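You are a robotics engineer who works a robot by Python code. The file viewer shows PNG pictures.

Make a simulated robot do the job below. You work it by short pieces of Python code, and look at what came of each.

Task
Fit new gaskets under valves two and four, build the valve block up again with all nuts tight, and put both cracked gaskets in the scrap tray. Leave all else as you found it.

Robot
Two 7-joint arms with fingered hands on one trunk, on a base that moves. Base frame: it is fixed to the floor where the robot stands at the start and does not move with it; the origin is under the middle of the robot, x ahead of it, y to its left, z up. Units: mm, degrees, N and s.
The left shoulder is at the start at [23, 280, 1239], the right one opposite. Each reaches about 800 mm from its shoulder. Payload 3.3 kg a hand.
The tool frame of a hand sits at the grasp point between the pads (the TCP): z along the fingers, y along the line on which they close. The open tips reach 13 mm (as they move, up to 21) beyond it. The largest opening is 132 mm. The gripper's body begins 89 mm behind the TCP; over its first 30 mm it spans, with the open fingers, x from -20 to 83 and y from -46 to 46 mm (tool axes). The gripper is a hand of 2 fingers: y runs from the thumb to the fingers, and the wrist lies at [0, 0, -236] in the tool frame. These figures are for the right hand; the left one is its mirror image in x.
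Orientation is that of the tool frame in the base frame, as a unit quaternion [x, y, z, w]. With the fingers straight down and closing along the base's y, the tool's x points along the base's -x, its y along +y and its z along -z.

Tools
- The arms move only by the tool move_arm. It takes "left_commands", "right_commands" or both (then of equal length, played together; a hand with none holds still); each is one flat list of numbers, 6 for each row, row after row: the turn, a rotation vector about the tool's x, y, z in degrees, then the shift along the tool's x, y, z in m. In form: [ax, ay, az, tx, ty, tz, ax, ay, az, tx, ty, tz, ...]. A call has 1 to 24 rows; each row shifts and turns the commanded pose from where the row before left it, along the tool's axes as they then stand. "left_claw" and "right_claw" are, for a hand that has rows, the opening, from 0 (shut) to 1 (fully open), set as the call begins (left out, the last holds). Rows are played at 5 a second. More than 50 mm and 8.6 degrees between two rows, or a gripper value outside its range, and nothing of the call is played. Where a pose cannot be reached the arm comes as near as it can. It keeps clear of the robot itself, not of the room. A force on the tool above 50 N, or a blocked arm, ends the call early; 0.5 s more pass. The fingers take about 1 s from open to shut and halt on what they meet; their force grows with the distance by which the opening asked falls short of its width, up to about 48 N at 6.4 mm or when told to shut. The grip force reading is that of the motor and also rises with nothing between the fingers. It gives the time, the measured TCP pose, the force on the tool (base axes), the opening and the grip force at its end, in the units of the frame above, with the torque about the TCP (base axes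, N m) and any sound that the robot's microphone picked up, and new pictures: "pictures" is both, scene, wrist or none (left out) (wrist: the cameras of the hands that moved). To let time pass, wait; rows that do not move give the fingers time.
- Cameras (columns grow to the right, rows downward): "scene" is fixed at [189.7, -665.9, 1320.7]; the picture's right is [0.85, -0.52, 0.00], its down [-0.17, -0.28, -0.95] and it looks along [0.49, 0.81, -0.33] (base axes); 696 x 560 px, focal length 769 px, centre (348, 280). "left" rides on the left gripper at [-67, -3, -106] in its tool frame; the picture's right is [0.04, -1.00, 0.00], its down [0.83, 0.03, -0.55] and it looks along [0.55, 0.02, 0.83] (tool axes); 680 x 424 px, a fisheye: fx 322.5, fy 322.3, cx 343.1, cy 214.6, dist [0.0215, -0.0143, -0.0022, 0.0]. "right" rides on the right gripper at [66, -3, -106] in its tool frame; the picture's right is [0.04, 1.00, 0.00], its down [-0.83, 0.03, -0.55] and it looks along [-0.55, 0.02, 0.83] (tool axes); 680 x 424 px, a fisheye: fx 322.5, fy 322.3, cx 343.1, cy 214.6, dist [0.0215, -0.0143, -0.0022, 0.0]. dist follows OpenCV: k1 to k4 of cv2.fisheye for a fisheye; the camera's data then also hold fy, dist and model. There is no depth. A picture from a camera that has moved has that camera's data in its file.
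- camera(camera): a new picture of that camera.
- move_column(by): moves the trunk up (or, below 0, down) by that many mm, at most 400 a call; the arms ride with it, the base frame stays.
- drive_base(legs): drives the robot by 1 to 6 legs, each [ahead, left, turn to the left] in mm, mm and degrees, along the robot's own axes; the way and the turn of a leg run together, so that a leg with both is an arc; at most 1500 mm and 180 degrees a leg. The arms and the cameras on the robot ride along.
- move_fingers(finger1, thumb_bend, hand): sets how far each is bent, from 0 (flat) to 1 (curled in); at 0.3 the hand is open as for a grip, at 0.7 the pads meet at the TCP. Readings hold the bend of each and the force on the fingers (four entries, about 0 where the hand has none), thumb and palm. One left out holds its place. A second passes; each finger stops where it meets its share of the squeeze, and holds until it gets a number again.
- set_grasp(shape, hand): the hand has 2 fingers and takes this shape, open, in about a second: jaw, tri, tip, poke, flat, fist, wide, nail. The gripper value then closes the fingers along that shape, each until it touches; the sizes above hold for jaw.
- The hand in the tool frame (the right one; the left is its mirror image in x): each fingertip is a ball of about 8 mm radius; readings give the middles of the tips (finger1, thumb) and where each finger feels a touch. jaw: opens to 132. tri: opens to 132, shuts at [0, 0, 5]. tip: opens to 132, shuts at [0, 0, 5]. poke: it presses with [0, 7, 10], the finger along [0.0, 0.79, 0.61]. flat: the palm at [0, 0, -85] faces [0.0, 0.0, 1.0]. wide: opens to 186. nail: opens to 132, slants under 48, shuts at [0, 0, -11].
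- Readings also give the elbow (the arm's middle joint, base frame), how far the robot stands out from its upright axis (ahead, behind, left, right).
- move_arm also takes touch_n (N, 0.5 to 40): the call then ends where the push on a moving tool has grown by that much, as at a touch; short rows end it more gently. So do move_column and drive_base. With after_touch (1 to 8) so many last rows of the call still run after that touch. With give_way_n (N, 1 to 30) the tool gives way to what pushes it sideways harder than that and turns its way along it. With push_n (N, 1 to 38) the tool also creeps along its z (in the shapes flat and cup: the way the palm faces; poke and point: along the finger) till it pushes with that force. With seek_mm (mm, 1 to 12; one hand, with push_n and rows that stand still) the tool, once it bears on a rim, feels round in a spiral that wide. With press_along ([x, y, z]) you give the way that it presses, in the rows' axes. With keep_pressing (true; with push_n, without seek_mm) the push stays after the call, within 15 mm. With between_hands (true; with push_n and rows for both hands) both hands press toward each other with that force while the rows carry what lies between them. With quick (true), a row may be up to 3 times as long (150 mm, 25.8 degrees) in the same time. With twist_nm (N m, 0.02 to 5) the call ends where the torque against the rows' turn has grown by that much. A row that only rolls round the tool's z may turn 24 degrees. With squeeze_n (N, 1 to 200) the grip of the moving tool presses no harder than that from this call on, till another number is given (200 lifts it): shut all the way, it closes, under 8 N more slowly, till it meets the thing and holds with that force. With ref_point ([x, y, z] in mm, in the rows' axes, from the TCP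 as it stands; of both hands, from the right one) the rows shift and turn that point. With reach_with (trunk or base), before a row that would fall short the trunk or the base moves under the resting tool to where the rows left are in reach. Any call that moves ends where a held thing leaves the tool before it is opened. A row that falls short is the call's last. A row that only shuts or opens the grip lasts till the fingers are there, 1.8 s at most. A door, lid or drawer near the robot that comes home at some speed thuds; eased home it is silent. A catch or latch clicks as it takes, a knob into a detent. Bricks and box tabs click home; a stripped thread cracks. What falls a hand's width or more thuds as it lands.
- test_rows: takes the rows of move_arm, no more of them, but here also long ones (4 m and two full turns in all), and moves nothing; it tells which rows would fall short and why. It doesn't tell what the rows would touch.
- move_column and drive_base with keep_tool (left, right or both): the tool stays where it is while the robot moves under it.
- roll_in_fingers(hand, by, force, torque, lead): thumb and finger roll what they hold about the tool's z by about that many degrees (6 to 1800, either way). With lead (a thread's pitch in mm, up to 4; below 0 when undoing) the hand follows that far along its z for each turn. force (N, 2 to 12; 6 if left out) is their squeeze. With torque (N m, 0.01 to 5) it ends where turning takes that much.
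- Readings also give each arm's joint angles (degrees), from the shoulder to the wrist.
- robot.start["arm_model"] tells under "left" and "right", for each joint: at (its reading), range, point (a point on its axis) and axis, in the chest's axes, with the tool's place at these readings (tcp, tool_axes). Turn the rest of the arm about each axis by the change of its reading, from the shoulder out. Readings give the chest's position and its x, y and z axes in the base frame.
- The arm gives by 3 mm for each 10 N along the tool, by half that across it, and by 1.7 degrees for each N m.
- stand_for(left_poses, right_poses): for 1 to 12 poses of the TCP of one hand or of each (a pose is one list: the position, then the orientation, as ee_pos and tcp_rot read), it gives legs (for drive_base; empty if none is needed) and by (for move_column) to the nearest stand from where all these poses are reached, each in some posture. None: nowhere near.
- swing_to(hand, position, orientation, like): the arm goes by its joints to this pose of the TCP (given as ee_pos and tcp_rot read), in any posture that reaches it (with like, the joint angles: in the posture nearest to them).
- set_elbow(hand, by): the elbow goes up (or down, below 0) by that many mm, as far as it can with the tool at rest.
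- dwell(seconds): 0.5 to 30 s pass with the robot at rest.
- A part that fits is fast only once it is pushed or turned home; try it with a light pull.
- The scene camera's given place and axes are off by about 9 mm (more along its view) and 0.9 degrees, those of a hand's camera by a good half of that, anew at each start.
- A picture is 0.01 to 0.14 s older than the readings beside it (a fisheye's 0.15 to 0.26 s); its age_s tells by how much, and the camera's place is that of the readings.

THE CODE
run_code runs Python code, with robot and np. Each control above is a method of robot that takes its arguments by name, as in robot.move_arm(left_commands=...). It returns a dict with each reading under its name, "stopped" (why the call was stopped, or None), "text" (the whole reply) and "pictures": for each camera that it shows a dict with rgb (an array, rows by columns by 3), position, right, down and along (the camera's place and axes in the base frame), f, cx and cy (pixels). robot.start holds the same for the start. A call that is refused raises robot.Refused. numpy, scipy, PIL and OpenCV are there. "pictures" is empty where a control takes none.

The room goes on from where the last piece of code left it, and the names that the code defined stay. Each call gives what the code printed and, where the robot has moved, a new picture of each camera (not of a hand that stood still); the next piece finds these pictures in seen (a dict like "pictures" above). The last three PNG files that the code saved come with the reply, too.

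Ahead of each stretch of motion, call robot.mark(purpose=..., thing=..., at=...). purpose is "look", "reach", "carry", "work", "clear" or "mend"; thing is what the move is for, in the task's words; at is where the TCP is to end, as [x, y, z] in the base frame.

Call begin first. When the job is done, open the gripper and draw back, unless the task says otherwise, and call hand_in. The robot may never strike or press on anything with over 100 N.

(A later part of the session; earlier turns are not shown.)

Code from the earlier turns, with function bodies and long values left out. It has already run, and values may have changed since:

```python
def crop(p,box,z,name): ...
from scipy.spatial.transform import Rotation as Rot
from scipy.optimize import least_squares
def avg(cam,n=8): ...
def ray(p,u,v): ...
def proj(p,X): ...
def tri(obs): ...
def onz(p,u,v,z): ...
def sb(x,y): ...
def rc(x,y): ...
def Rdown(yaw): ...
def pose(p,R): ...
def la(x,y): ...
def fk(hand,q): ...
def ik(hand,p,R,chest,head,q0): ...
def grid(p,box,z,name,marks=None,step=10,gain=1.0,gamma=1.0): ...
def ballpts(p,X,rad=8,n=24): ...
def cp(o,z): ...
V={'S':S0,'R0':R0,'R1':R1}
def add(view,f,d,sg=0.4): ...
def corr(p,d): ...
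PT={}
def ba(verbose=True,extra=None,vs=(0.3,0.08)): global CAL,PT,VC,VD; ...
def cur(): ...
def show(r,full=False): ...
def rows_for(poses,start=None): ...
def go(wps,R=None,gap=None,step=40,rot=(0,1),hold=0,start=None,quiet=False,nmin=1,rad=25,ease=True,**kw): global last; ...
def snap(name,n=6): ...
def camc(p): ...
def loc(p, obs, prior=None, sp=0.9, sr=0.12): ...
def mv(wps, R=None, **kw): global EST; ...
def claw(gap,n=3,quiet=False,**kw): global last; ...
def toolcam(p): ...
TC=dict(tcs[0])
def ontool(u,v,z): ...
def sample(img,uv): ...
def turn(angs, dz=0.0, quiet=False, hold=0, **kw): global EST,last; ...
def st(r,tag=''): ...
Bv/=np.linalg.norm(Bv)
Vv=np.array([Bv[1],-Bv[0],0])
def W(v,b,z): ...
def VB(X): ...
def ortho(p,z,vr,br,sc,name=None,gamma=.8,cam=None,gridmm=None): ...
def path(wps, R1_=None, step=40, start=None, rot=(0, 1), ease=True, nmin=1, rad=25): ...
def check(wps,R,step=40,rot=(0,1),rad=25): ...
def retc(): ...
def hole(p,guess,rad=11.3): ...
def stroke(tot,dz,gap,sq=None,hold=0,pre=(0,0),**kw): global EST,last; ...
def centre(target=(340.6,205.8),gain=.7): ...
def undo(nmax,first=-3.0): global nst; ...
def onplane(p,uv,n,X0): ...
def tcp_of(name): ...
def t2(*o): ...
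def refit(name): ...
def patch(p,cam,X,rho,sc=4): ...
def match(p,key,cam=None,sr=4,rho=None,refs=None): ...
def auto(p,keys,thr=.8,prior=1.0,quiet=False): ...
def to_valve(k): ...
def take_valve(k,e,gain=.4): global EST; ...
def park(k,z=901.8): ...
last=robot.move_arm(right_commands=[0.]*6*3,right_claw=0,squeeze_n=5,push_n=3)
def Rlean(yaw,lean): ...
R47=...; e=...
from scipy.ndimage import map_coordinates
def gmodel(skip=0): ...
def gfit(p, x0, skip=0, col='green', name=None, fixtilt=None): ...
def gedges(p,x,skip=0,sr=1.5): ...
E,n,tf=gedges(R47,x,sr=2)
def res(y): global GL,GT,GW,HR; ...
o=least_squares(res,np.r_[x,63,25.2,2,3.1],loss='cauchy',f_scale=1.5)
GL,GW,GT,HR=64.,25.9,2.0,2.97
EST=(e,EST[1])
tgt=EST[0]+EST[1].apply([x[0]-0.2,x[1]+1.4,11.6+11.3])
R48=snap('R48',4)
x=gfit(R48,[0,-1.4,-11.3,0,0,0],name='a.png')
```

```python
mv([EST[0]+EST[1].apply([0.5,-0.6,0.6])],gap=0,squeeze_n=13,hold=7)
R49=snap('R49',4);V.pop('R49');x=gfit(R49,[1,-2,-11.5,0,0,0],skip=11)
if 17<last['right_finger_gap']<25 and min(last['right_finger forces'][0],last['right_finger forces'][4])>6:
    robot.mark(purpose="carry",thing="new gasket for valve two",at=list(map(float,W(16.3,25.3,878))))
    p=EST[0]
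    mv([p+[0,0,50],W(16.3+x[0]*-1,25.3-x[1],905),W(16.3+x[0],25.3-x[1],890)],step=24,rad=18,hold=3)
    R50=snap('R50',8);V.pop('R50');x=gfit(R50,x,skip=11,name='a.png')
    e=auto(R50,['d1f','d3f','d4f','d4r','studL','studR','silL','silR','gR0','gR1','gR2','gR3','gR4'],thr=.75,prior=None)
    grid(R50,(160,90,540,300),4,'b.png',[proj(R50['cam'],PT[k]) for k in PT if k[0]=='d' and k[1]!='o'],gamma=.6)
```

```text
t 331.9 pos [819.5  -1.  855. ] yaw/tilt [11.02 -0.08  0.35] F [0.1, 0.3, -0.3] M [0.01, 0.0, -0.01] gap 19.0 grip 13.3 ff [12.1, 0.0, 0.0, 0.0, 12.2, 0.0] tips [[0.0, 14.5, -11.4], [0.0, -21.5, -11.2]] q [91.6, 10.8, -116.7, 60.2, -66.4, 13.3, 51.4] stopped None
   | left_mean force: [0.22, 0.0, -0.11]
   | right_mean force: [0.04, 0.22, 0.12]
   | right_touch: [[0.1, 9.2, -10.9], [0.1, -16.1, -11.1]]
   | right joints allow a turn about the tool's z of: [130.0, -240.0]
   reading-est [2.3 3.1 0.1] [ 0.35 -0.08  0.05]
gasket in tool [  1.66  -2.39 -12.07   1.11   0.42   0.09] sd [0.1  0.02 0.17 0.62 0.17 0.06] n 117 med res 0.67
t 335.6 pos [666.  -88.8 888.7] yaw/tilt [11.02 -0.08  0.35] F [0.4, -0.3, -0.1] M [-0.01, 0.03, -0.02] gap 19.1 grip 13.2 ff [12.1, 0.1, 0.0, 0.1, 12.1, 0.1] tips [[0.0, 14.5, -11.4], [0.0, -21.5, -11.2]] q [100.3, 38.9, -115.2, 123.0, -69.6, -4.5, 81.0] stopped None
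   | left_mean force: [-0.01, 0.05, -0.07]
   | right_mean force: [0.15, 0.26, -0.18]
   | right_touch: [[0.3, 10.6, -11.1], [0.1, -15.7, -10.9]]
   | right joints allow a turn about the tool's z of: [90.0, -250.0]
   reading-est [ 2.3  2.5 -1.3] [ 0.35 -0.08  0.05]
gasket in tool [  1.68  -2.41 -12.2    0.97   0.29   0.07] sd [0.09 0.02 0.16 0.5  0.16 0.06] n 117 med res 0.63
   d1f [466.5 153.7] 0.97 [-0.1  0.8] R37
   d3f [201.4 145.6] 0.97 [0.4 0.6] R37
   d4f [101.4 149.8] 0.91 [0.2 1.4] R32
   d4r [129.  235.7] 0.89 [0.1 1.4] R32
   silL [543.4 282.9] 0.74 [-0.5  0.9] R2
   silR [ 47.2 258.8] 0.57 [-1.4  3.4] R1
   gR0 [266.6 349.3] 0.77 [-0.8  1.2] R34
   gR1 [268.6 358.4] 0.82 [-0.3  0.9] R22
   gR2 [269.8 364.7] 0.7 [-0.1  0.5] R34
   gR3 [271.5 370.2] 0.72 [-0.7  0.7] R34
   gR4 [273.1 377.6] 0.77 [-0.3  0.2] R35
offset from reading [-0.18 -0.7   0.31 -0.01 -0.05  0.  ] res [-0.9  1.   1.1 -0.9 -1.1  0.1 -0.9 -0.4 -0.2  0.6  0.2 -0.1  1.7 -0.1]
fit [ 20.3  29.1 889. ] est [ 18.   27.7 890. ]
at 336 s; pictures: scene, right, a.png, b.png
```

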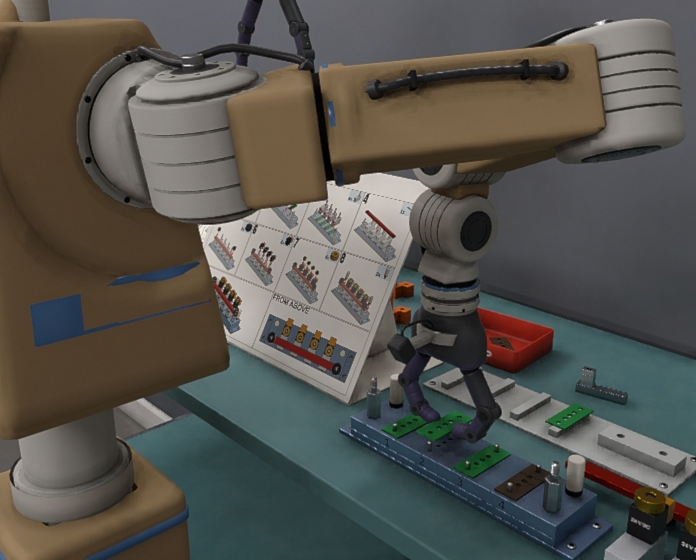

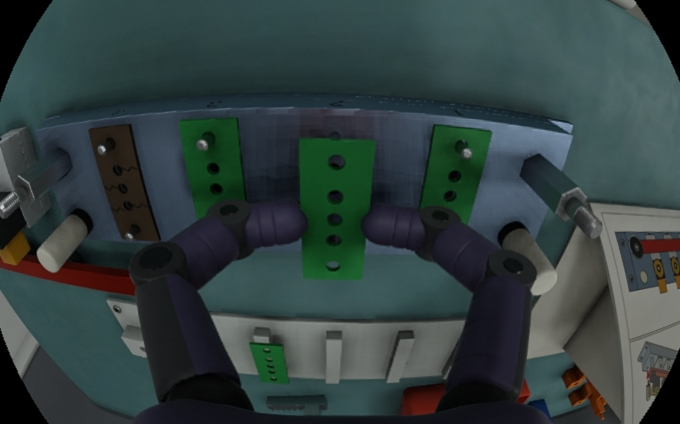

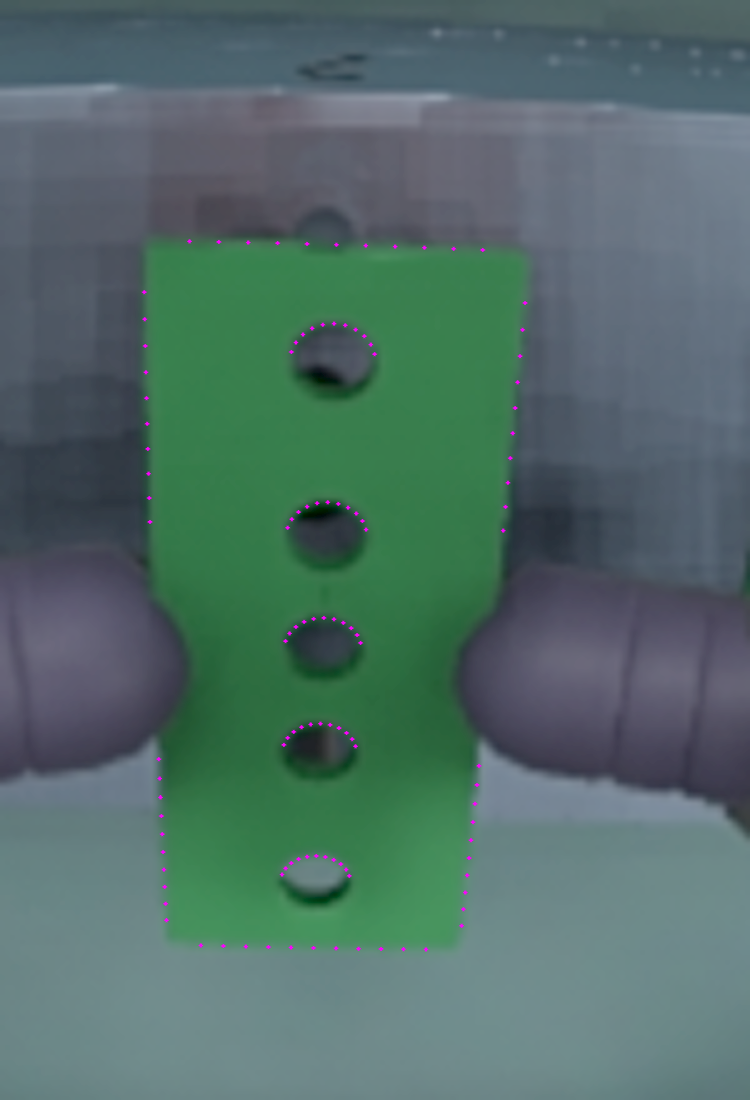

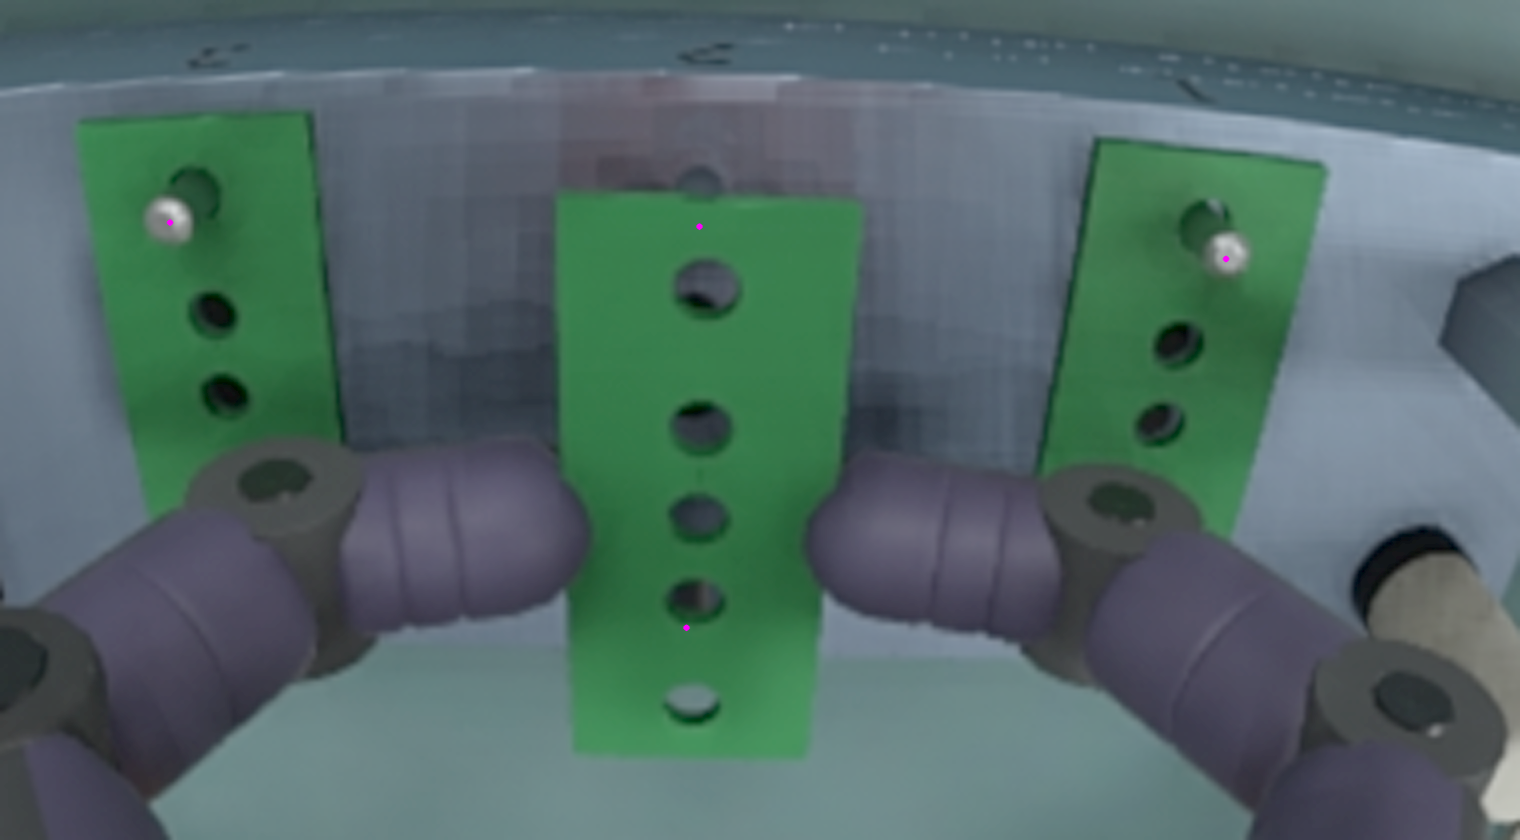

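```python
EST=(e,EST[1])
def seat_err(p,x,k,e):
    # where the gasket's two dowel holes stand against the dowels of seat k
    Rw=p['tcp'][1];out=[]
    for hx,key in((24,'d%df'%k),(-24,'d%dr'%k)):
        h=e+Rw.apply(Rot.from_rotvec(np.radians(x[3:])).apply([hx,0,GT])+x[:3]);out.append(VB(h)-VB(PT[key]))
    print('hole minus dowel tip',np.round(out,2));return np.array(out)
d=seat_err(R50,x,2,e).mean(0)
mv([EST[0]-d[0]*Vv-d[1]*Bv-[0,0,d[2]-1.3]],step=3,hold=3)
R51=snap('R51',8);V.pop('R51');x=gfit(R51,x,skip=11)
e=auto(R51,['d1f','d3f','d4f','d4r','gR0','gR1','gR2','gR3','gR4'],thr=.75,prior=None,quiet=True)
d=seat_err(R51,x,2,e)
grid(R51,(290,125,390,290),7,'a.png',[proj(R51['cam'],PT[k]) for k in ['d2f','d2r']],gamma=.6)
S51=avg('scene',8);grid(S51,(400,395,490,465),12,'b.png',gamma=.6);
```

```text
hole minus dowel tip [[2.02 1.19 8.59]
 [2.51 1.23 8.47]]
t 337.1 pos [664.4 -90.2 880.6] yaw/tilt [11.02 -0.08  0.35] F [-0.3, -0.2, 0.5] M [0.07, -0.04, -0.01] gap 19.1 grip 13.0 ff [12.1, 0.0, 0.0, 0.1, 12.1, 0.1] tips [[0.0, 14.5, -11.4], [0.0, -21.5, -11.2]] q [99.0, 39.0, -115.6, 122.8, -69.0, -5.9, 80.6] stopped None
   | left_mean force: [-0.19, -0.18, 0.35]
   | right_mean force: [-0.09, 0.01, 0.18]
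   | right_touch: [[0.0, 9.9, -11.1], [0.2, -15.8, -11.3]]
   | right joints allow a turn about the tool's z of: [90.0, -250.0]
   reading-est [ 0.6  0.9 -1.2] [ 0.35 -0.08  0.05]
gasket in tool [  1.68  -2.43 -12.21   0.44   0.23   0.08] sd [0.09 0.02 0.15 0.51 0.15 0.05] n 117 med res 0.42
offset from reading [ 0.34  0.52  0.86 -0.03  0.05 -0.06] res [-0.9  1.1  1.1 -0.6 -1.5 -0.  -0.8 -0.7  0.6  0.2  1.3  0.9  0.7 -0.7]
fit [ 19.2  29.1 881.5] est [ 18.1  27.9 881.8]
hole minus dowel tip [[0.93 1.23 1.03]
 [1.42 1.26 0.95]]
at 337 s; pictures: scene, right, a.png, b.png
```

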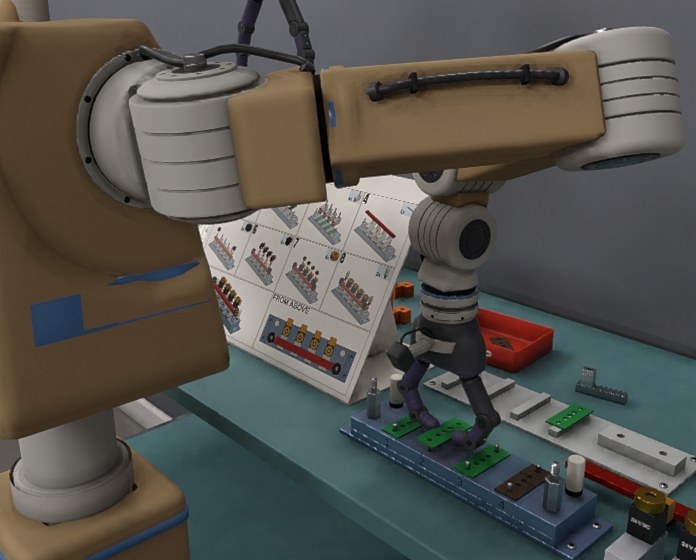

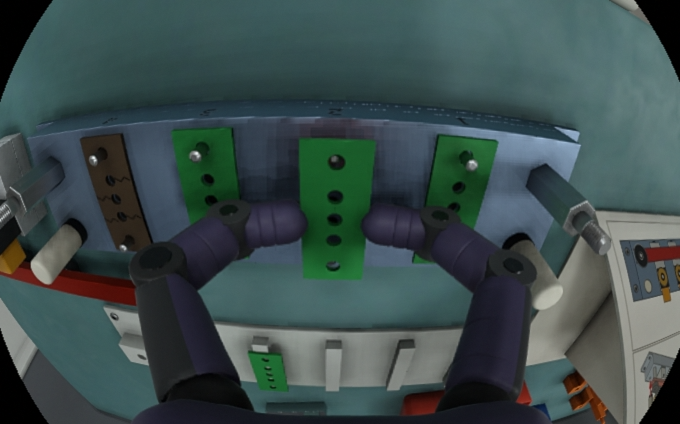

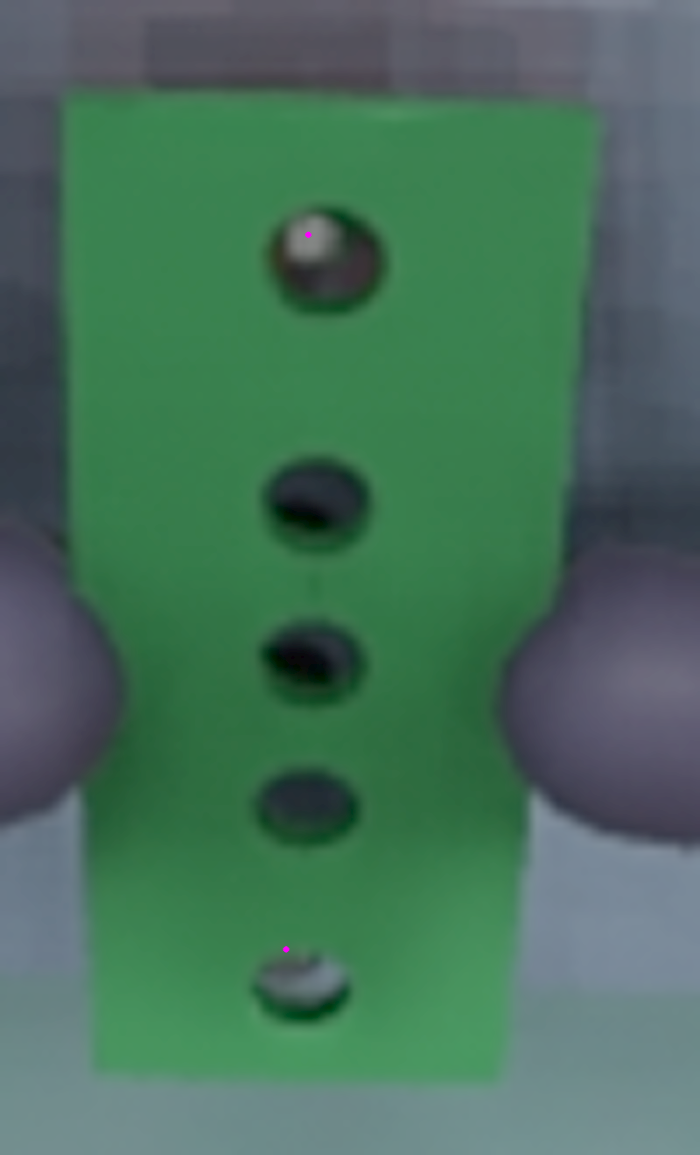

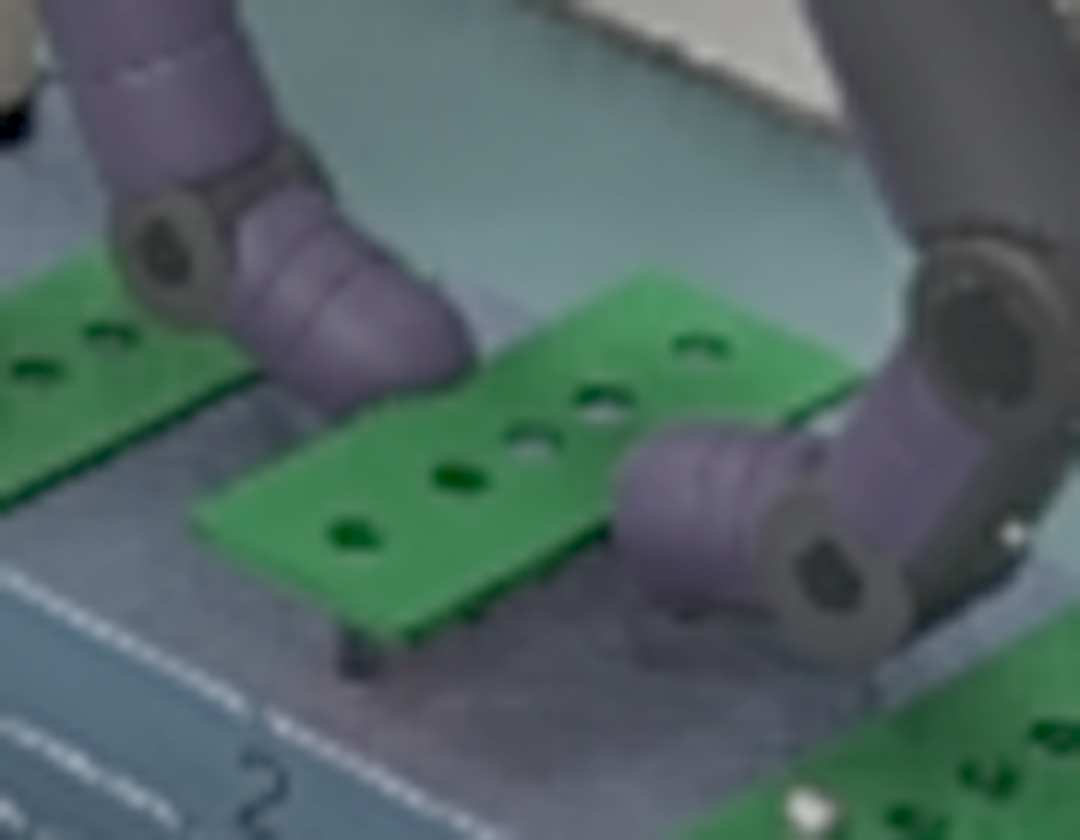

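```python
mv([EST[0]-0.8*Vv-1.0*Bv-[0,0,0.8]],step=3,quiet=True,hold=0)
mv([EST[0]-[0,0,1.6]],step=3,hold=3)
R52=snap('R52',8);V.pop('R52');x=gfit(R52,x,skip=11)
e=auto(R52,['d1f','d3f','d4f','d4r','gR0','gR1','gR2','gR3','gR4'],thr=.75,prior=None,quiet=True)
d=seat_err(R52,x,2,e)
grid(R52,(290,125,390,290),7,'a.png',gamma=.6)
S52=avg('scene',8);grid(S52,(400,395,490,465),12,'b.png',gamma=.6);
```

```text
t 338.7 pos [663.2 -92.3 878.7] yaw/tilt [11.02 -0.08  0.35] F [-0.1, 1.0, 0.2] M [-0.04, 0.02, 0.02] gap 19.1 grip 12.4 ff [12.5, 0.0, 0.0, 0.0, 11.9, 0.0] tips [[0.0, 14.5, -11.4], [0.0, -21.5, -11.2]] q [98.6, 39.4, -115.8, 122.8, -68.8, -6.3, 80.2] stopped None
   | left_mean force: [-0.3, 0.0, 0.23]
   | right_mean force: [0.51, 0.59, 0.36]
   | right_touch: [[0.2, 10.0, -11.4], [-0.5, -15.8, -10.9]]
   | right joints allow a turn about the tool's z of: [90.0, -250.0]
   reading-est [-0.  -0.  -0.7] [ 0.35 -0.08  0.05]
gasket in tool [  1.73  -2.35 -12.54   1.16   0.58   0.18] sd [0.09 0.02 0.15 0.5  0.14 0.05] n 117 med res 0.65
offset from reading [-0.03 -0.47 -0.05  0.   -0.06  0.01] res [-0.9  0.7  1.4 -0.5 -1.3  0.1 -0.9 -0.5  0.5  0.5  1.  -0.4]
fit [ 17.1  26.4 878.6] est [ 17.3  26.9 879.4]
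hole minus dowel tip [[-1.27 -1.41 -1.31]
 [-0.78 -1.47 -1.68]]
at 339 s; pictures: scene, a.png, b.png
```

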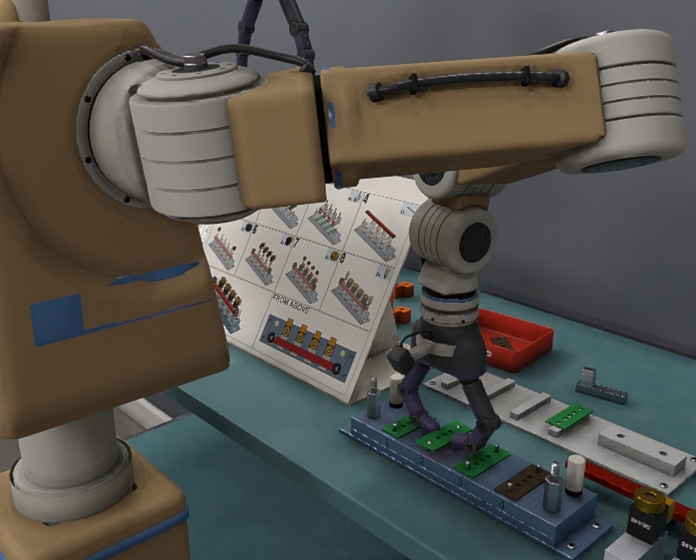

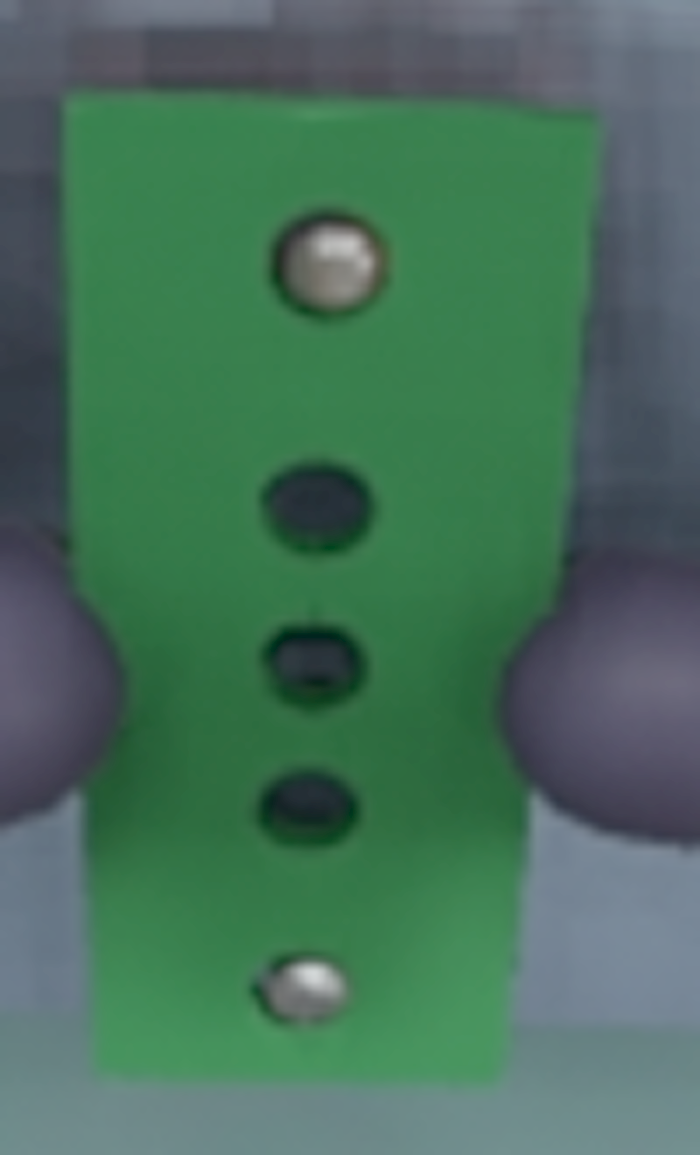

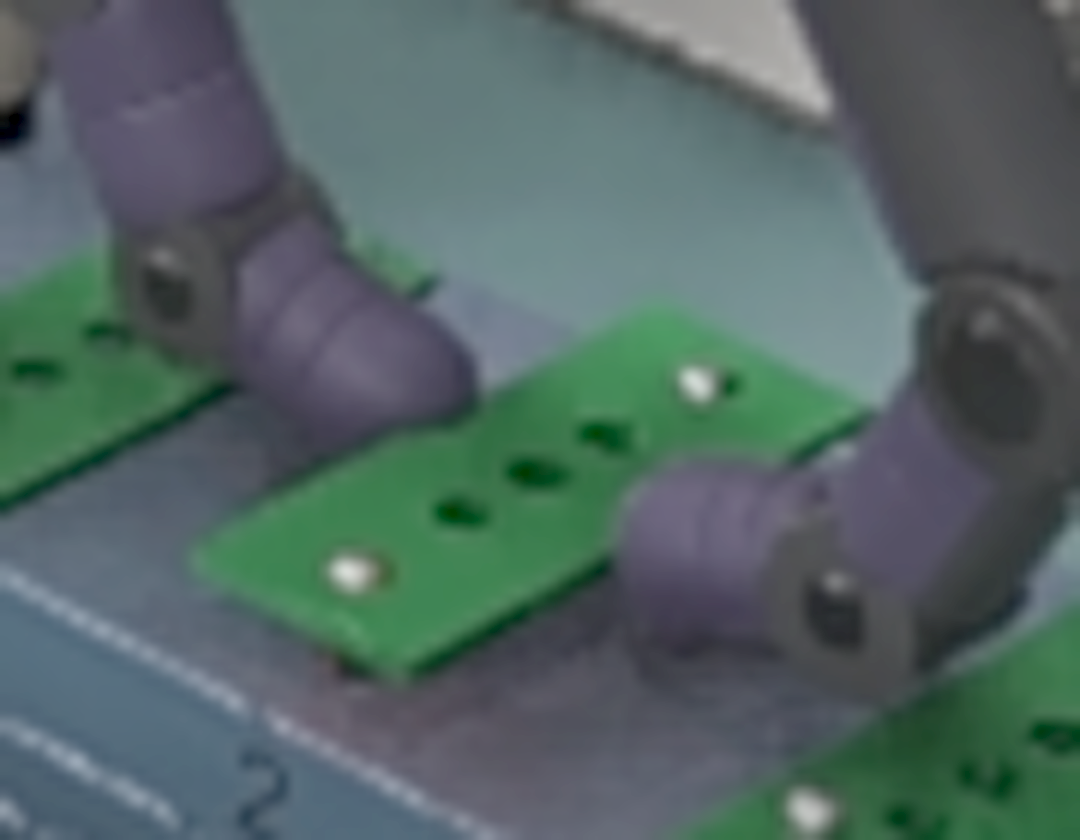

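```python
mv([EST[0]+0.3*Vv+0.35*Bv-[0,0,1.9]],step=3,hold=2)
robot.mark(purpose="clear",thing="new gasket for valve two",at=list(map(float,EST[0]+[0,0,30])))
claw(37,n=3)
R53=snap('R53',6);V.pop('R53');x=gfit(R53,[1.5,-2.4,-5,0,0,0],skip=11,name='a.png')
S53=avg('scene',8);grid(S53,(380,395,520,485),8,'b.png',gamma=.6);
```

```text
t 339.4 pos [663.8 -90.9 877.3] yaw/tilt [11.02 -0.08  0.35] F [0.3, 0.0, 0.5] M [-0.01, 0.0, 0.0] gap 19.1 grip 12.8 ff [12.2, 0.1, 0.0, 0.0, 12.2, 0.1] tips [[0.0, 14.5, -11.4], [0.0, -21.5, -11.2]] q [98.4, 39.1, -115.9, 122.3, -68.7, -6.5, 80.0] stopped None
   | left_mean force: [-0.04, 0.08, 0.13]
   | right_mean force: [-0.08, -0.11, -0.59]
   | right_touch: [[-0.1, 10.3, -10.7], [-0.6, -15.6, -10.8]]
   | right joints allow a turn about the tool's z of: [90.0, -250.0]
   reading-est [ 0.3  1.  -0.2] [ 0.35 -0.08  0.05]
t 341.2 pos [663.9 -90.8 877.4] yaw/tilt [11.02 -0.08  0.35] F [0.0, 0.4, 0.1] M [0.01, -0.03, -0.04] gap 38.0 grip 0.0 ff [0.0, 0.0, 0.0, 0.0, 0.0, 0.0] tips [[0.7, 27.5, -11.1], [-0.1, -26.7, -11.1]] q [98.4, 39.2, -115.9, 122.3, -68.7, -6.5, 80.0] stopped None
   | left_mean force: [-0.03, 0.05, -0.18]
   | right_mean force: [0.02, -0.07, 0.29]
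   | right joints allow a turn about the tool's z of: [90.0, -250.0]
   reading-est [ 0.4  1.1 -0.1]
gasket in tool [ 1.77 -2.62 -5.53  0.13  0.49  0.13] sd [0.09 0.02 0.16 0.54 0.17 0.06] n 115 med res 0.64
at 341 s; pictures: scene, right, a.png, b.png
```

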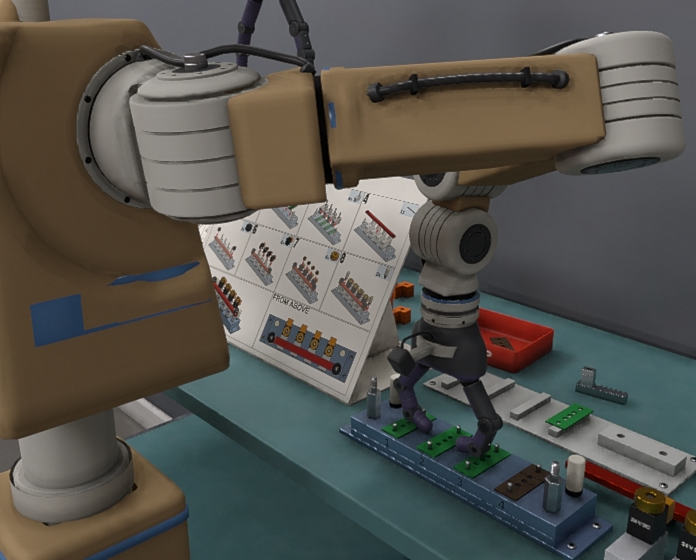

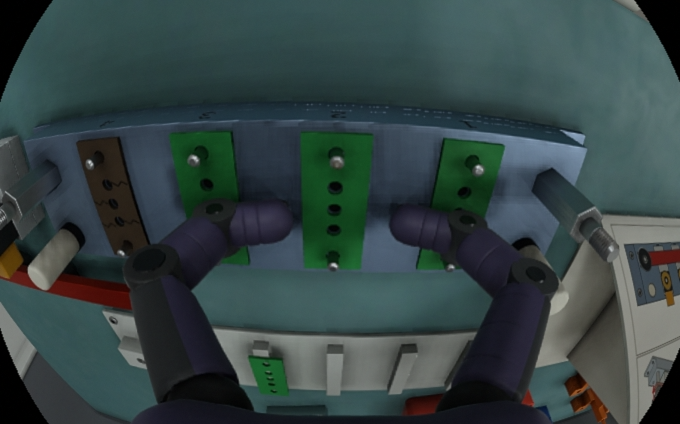

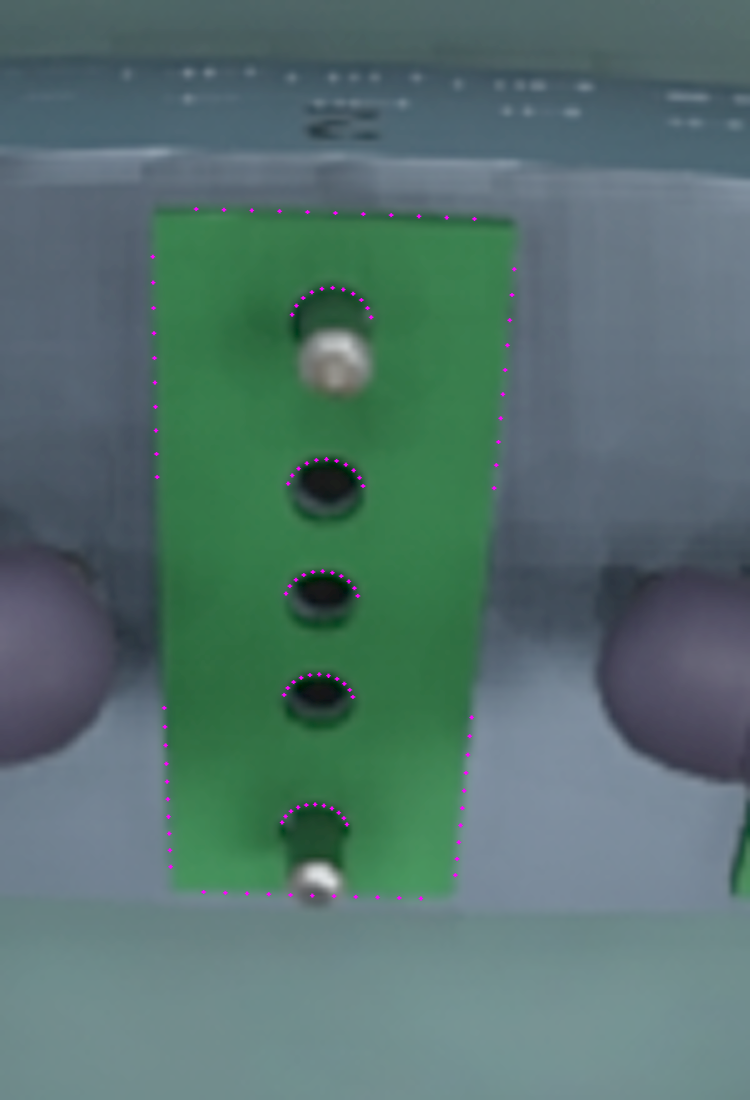

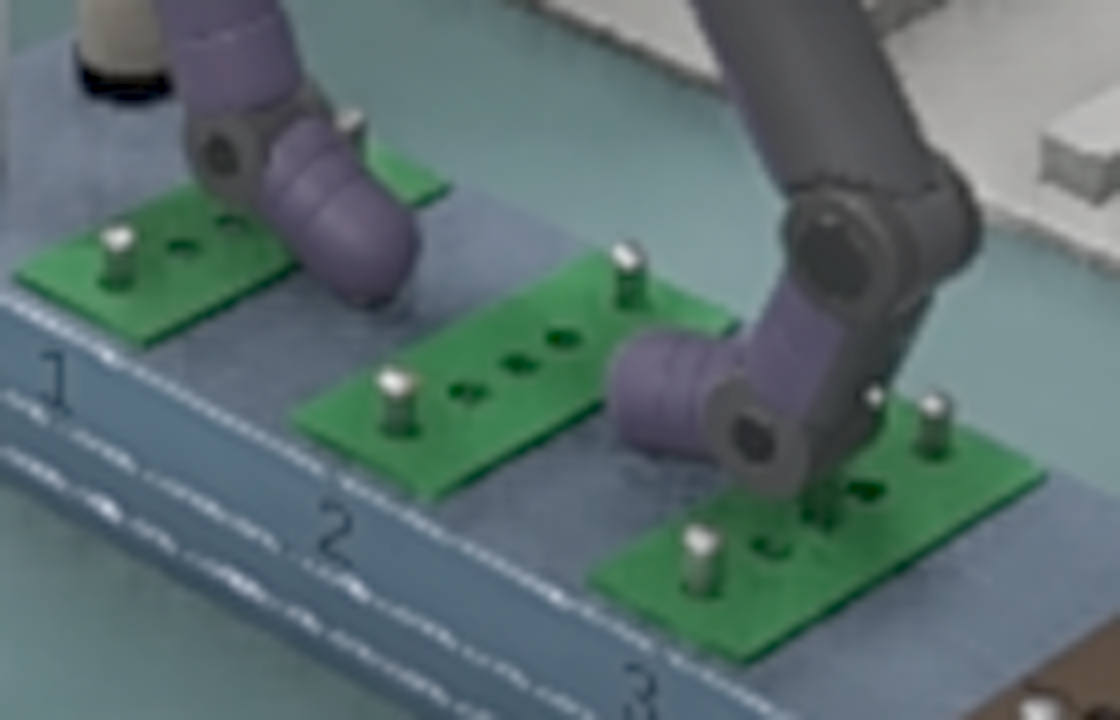

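```python
robot.mark(purpose="reach",thing="cracked gasket of valve four",at=list(map(float,W(19.7,-77.5,877))))
EST=(EST[0]+[0.0,0.2,-0.3],EST[1]);p=EST[0]
mv([p+[0,0,45],W(19.7,-77.3,922),W(19.7,-77.3,910)],gap=36,step=26,rad=20,hold=3)
R54=snap('R54',8);V.pop('R54');S54=avg('scene',8)
e=auto(R54,['d2f','d3f','d4f','d4r','d2r','studR','silR','scrR1','scrR2','mFR','gR0','gR1','gR2','gR3','gR4'],thr=.75,prior=None)
grid(R54,(140,80,400,300),5,'a.png',[proj(R54['cam'],PT[k]) for k in PT if k[0]!='b'],gamma=.6)
grid(S54,(480,410,620,530),8,'b.png',gamma=.6);
```

```text
t 343.5 pos [ 684.1 -193.8  910. ] yaw/tilt [11.02 -0.08  0.35] F [0.0, 0.1, 0.2] M [0.0, -0.03, 0.03] gap 34.5 grip 0.0 ff [0.0, 0.0, 0.0, 0.1, 0.0, 0.1] tips [[0.0, 25.5, -10.9], [-0.1, -26.7, -11.1]] q [109.5, 58.8, -121.4, 121.4, -71.6, 0.0, 59.3] stopped None
   | left_mean force: [-0.17, -0.07, -0.29]
   | right_mean force: [0.0, -0.03, -0.38]
   | right joints allow a turn about the tool's z of: [110.0, -230.0]
   reading-est [-1.3  0.2  0. ] [ 0.35 -0.08  0.05]
   d2f [544.9 148.8] 0.86 [-0.1 -1.5] R37
   d3f [452.9 138.1] 0.77 [ 0.2 -1.2] R37
   d4f [338.7 129.7] 0.92 [-0.1 -0.5] R32
   d4r [335.6 219.8] 0.75 [-0.6 -0.2] R32
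   d2r [518.7 225.8] 0.85 [-0.5 -1.4] R37
   studR [216.9 190.8] 0.38 [ 1.9 -1.2] R27
   silR [242.5 251.1] 0.51 [0.3 0.9] R18
   scrR1 [210.6 114. ] 0.65 [-0.3 -1.3] R18
   scrR2 [218.8 184.9] 0.62 [ 0.3 -2.1] R18
   mFR [211.9  99.4] 0.55 [ 0.3 -1. ] R18
   gR0 [398.3 331.6] 0.84 [-1.  -0.8] R22
   gR1 [395.2 340.9] 0.92 [-0.8 -1. ] R22
   gR2 [393.8 347.4] 0.91 [-0.9 -0.9] R22
   gR3 [392.1 353.1] 0.88 [-1.2 -1.1] R22
   gR4 [389.7 361.2] 0.85 [-0.4 -0.8] R22
offset from reading [-0.26  0.34  1.19  0.07  0.04 -0.  ] res [ 0.1  0.2  1.2 -0.9  0.1  0.3 -1.3  0.7 -0.2  0.4 -0.3  0.2  0.4 -0.3  0.  -0.2  0.3  0.1  0.1 -0.8]
fit [ 18.3 -76.4 911.2] est [ 19.7 -77.3 910. ]
at 344 s; pictures: scene, right, a.png, b.png
```

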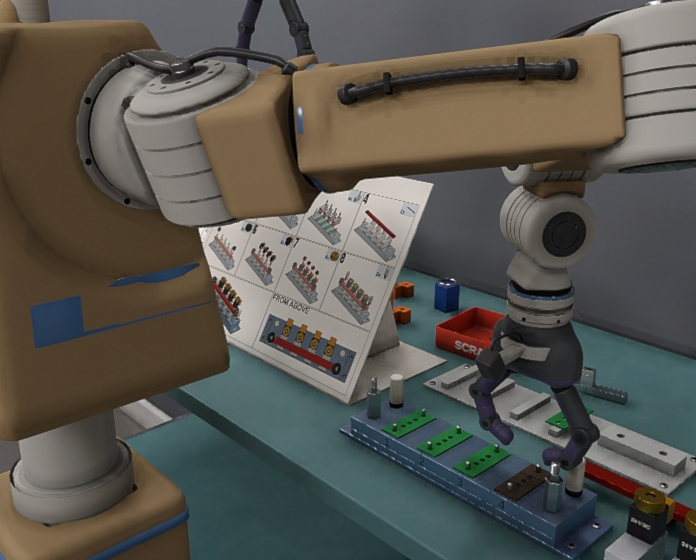

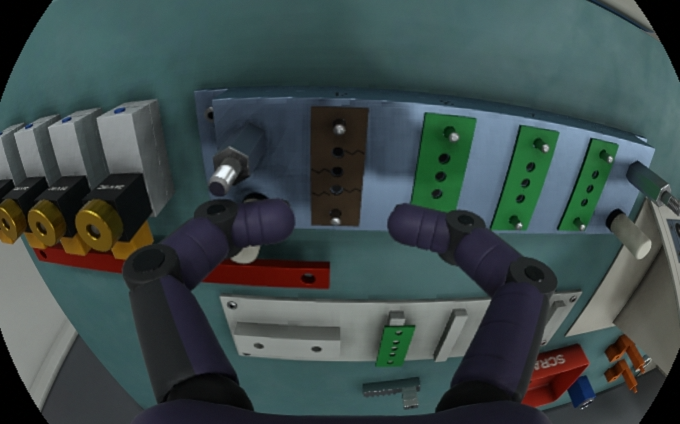

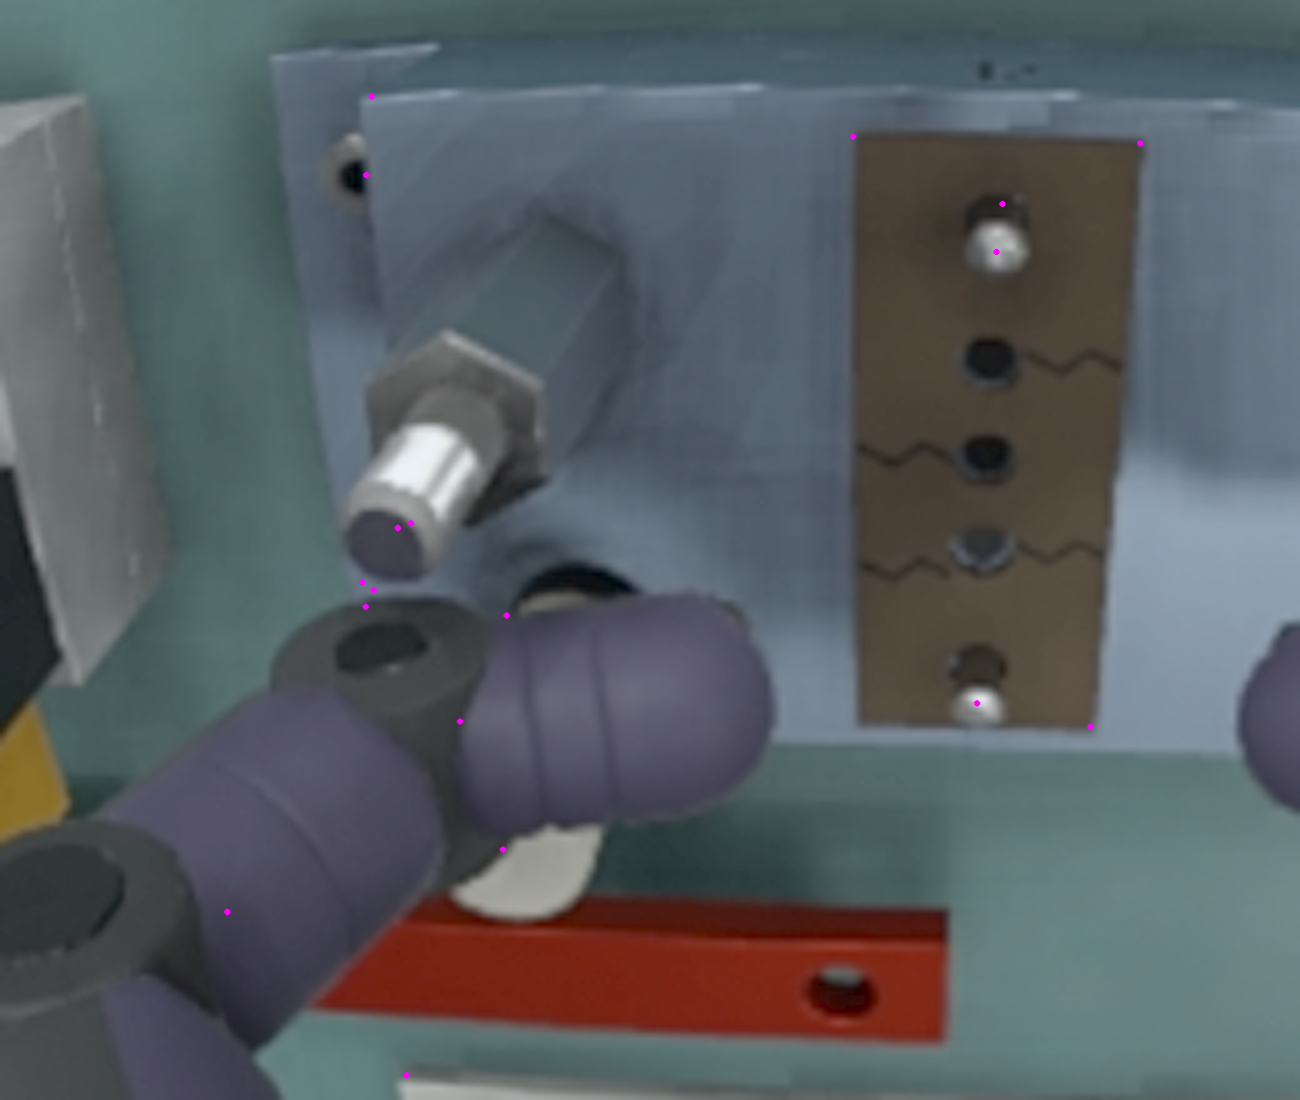

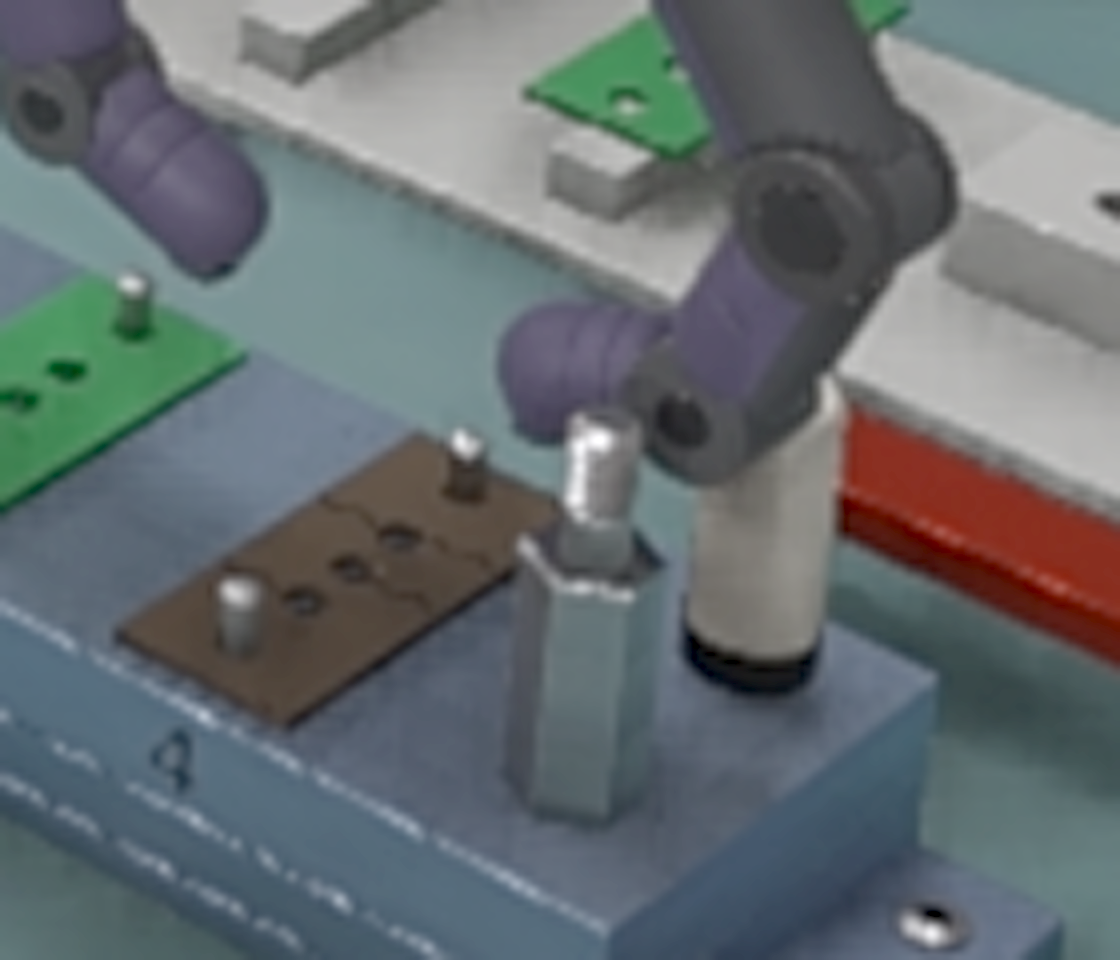

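```python
EST=(.5*e+.5*EST[0],EST[1])
r=mv([W(19.6,-77.5,880)],step=8,hold=2,touch_n=2.5)
R55=snap('R55',8);V.pop('R55');S55=avg('scene',8)
e=auto(R55,['d2f','d3f','d4f','d4r','d2r','gR0','gR1','gR2','gR3','gR4'],thr=.72,prior=None,quiet=True)
x4=gfit(R55,[3,-1.3,-2,0,0,0],col='brown',skip=0,name='c.png')
grid(R55,(140,100,400,320),5,'a.png',gamma=.6)
grid(S55,(480,430,620,540),8,'b.png',gamma=.6);
```

```text
t 345.4 pos [ 685.2 -192.7  879.2] yaw/tilt [11.02 -0.08  0.35] F [0.1, 0.0, 0.8] M [0.01, 0.0, -0.01] gap 34.5 grip 0.1 ff [0.1, 0.0, 0.0, 0.0, 0.1, 0.1] tips [[0.0, 25.5, -10.9], [-0.1, -26.7, -11.1]] q [104.6, 57.2, -124.0, 118.4, -66.4, -4.1, 57.4] stopped None
   | left_mean force: [0.31, 0.06, 0.67]
   | right_mean force: [0.43, 0.15, 0.32]
   | right joints allow a turn about the tool's z of: [110.0, -230.0]
   reading-est [-0.2  1.6 -0.8] [ 0.35 -0.08  0.05]
offset from reading [-0.   -0.59  1.05  0.01  0.07  0.03] res [ 0.3 -0.2  0.8 -1.  -0.2  0.7 -0.9 -0.9 -0.9  1.8  0.6 -0.2  0.9 -0.1]
fit [ 19.6 -76.5 880.2] est [ 19.6 -77.5 880. ]
gasket in tool [ 4.46 -2.43 -3.15  0.95  0.29  0.28] sd [0.09 0.02 0.18 0.64 0.2  0.07] n 137 med res 0.69
at 345 s; pictures: scene, right, c.png, a.png, b.png
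```

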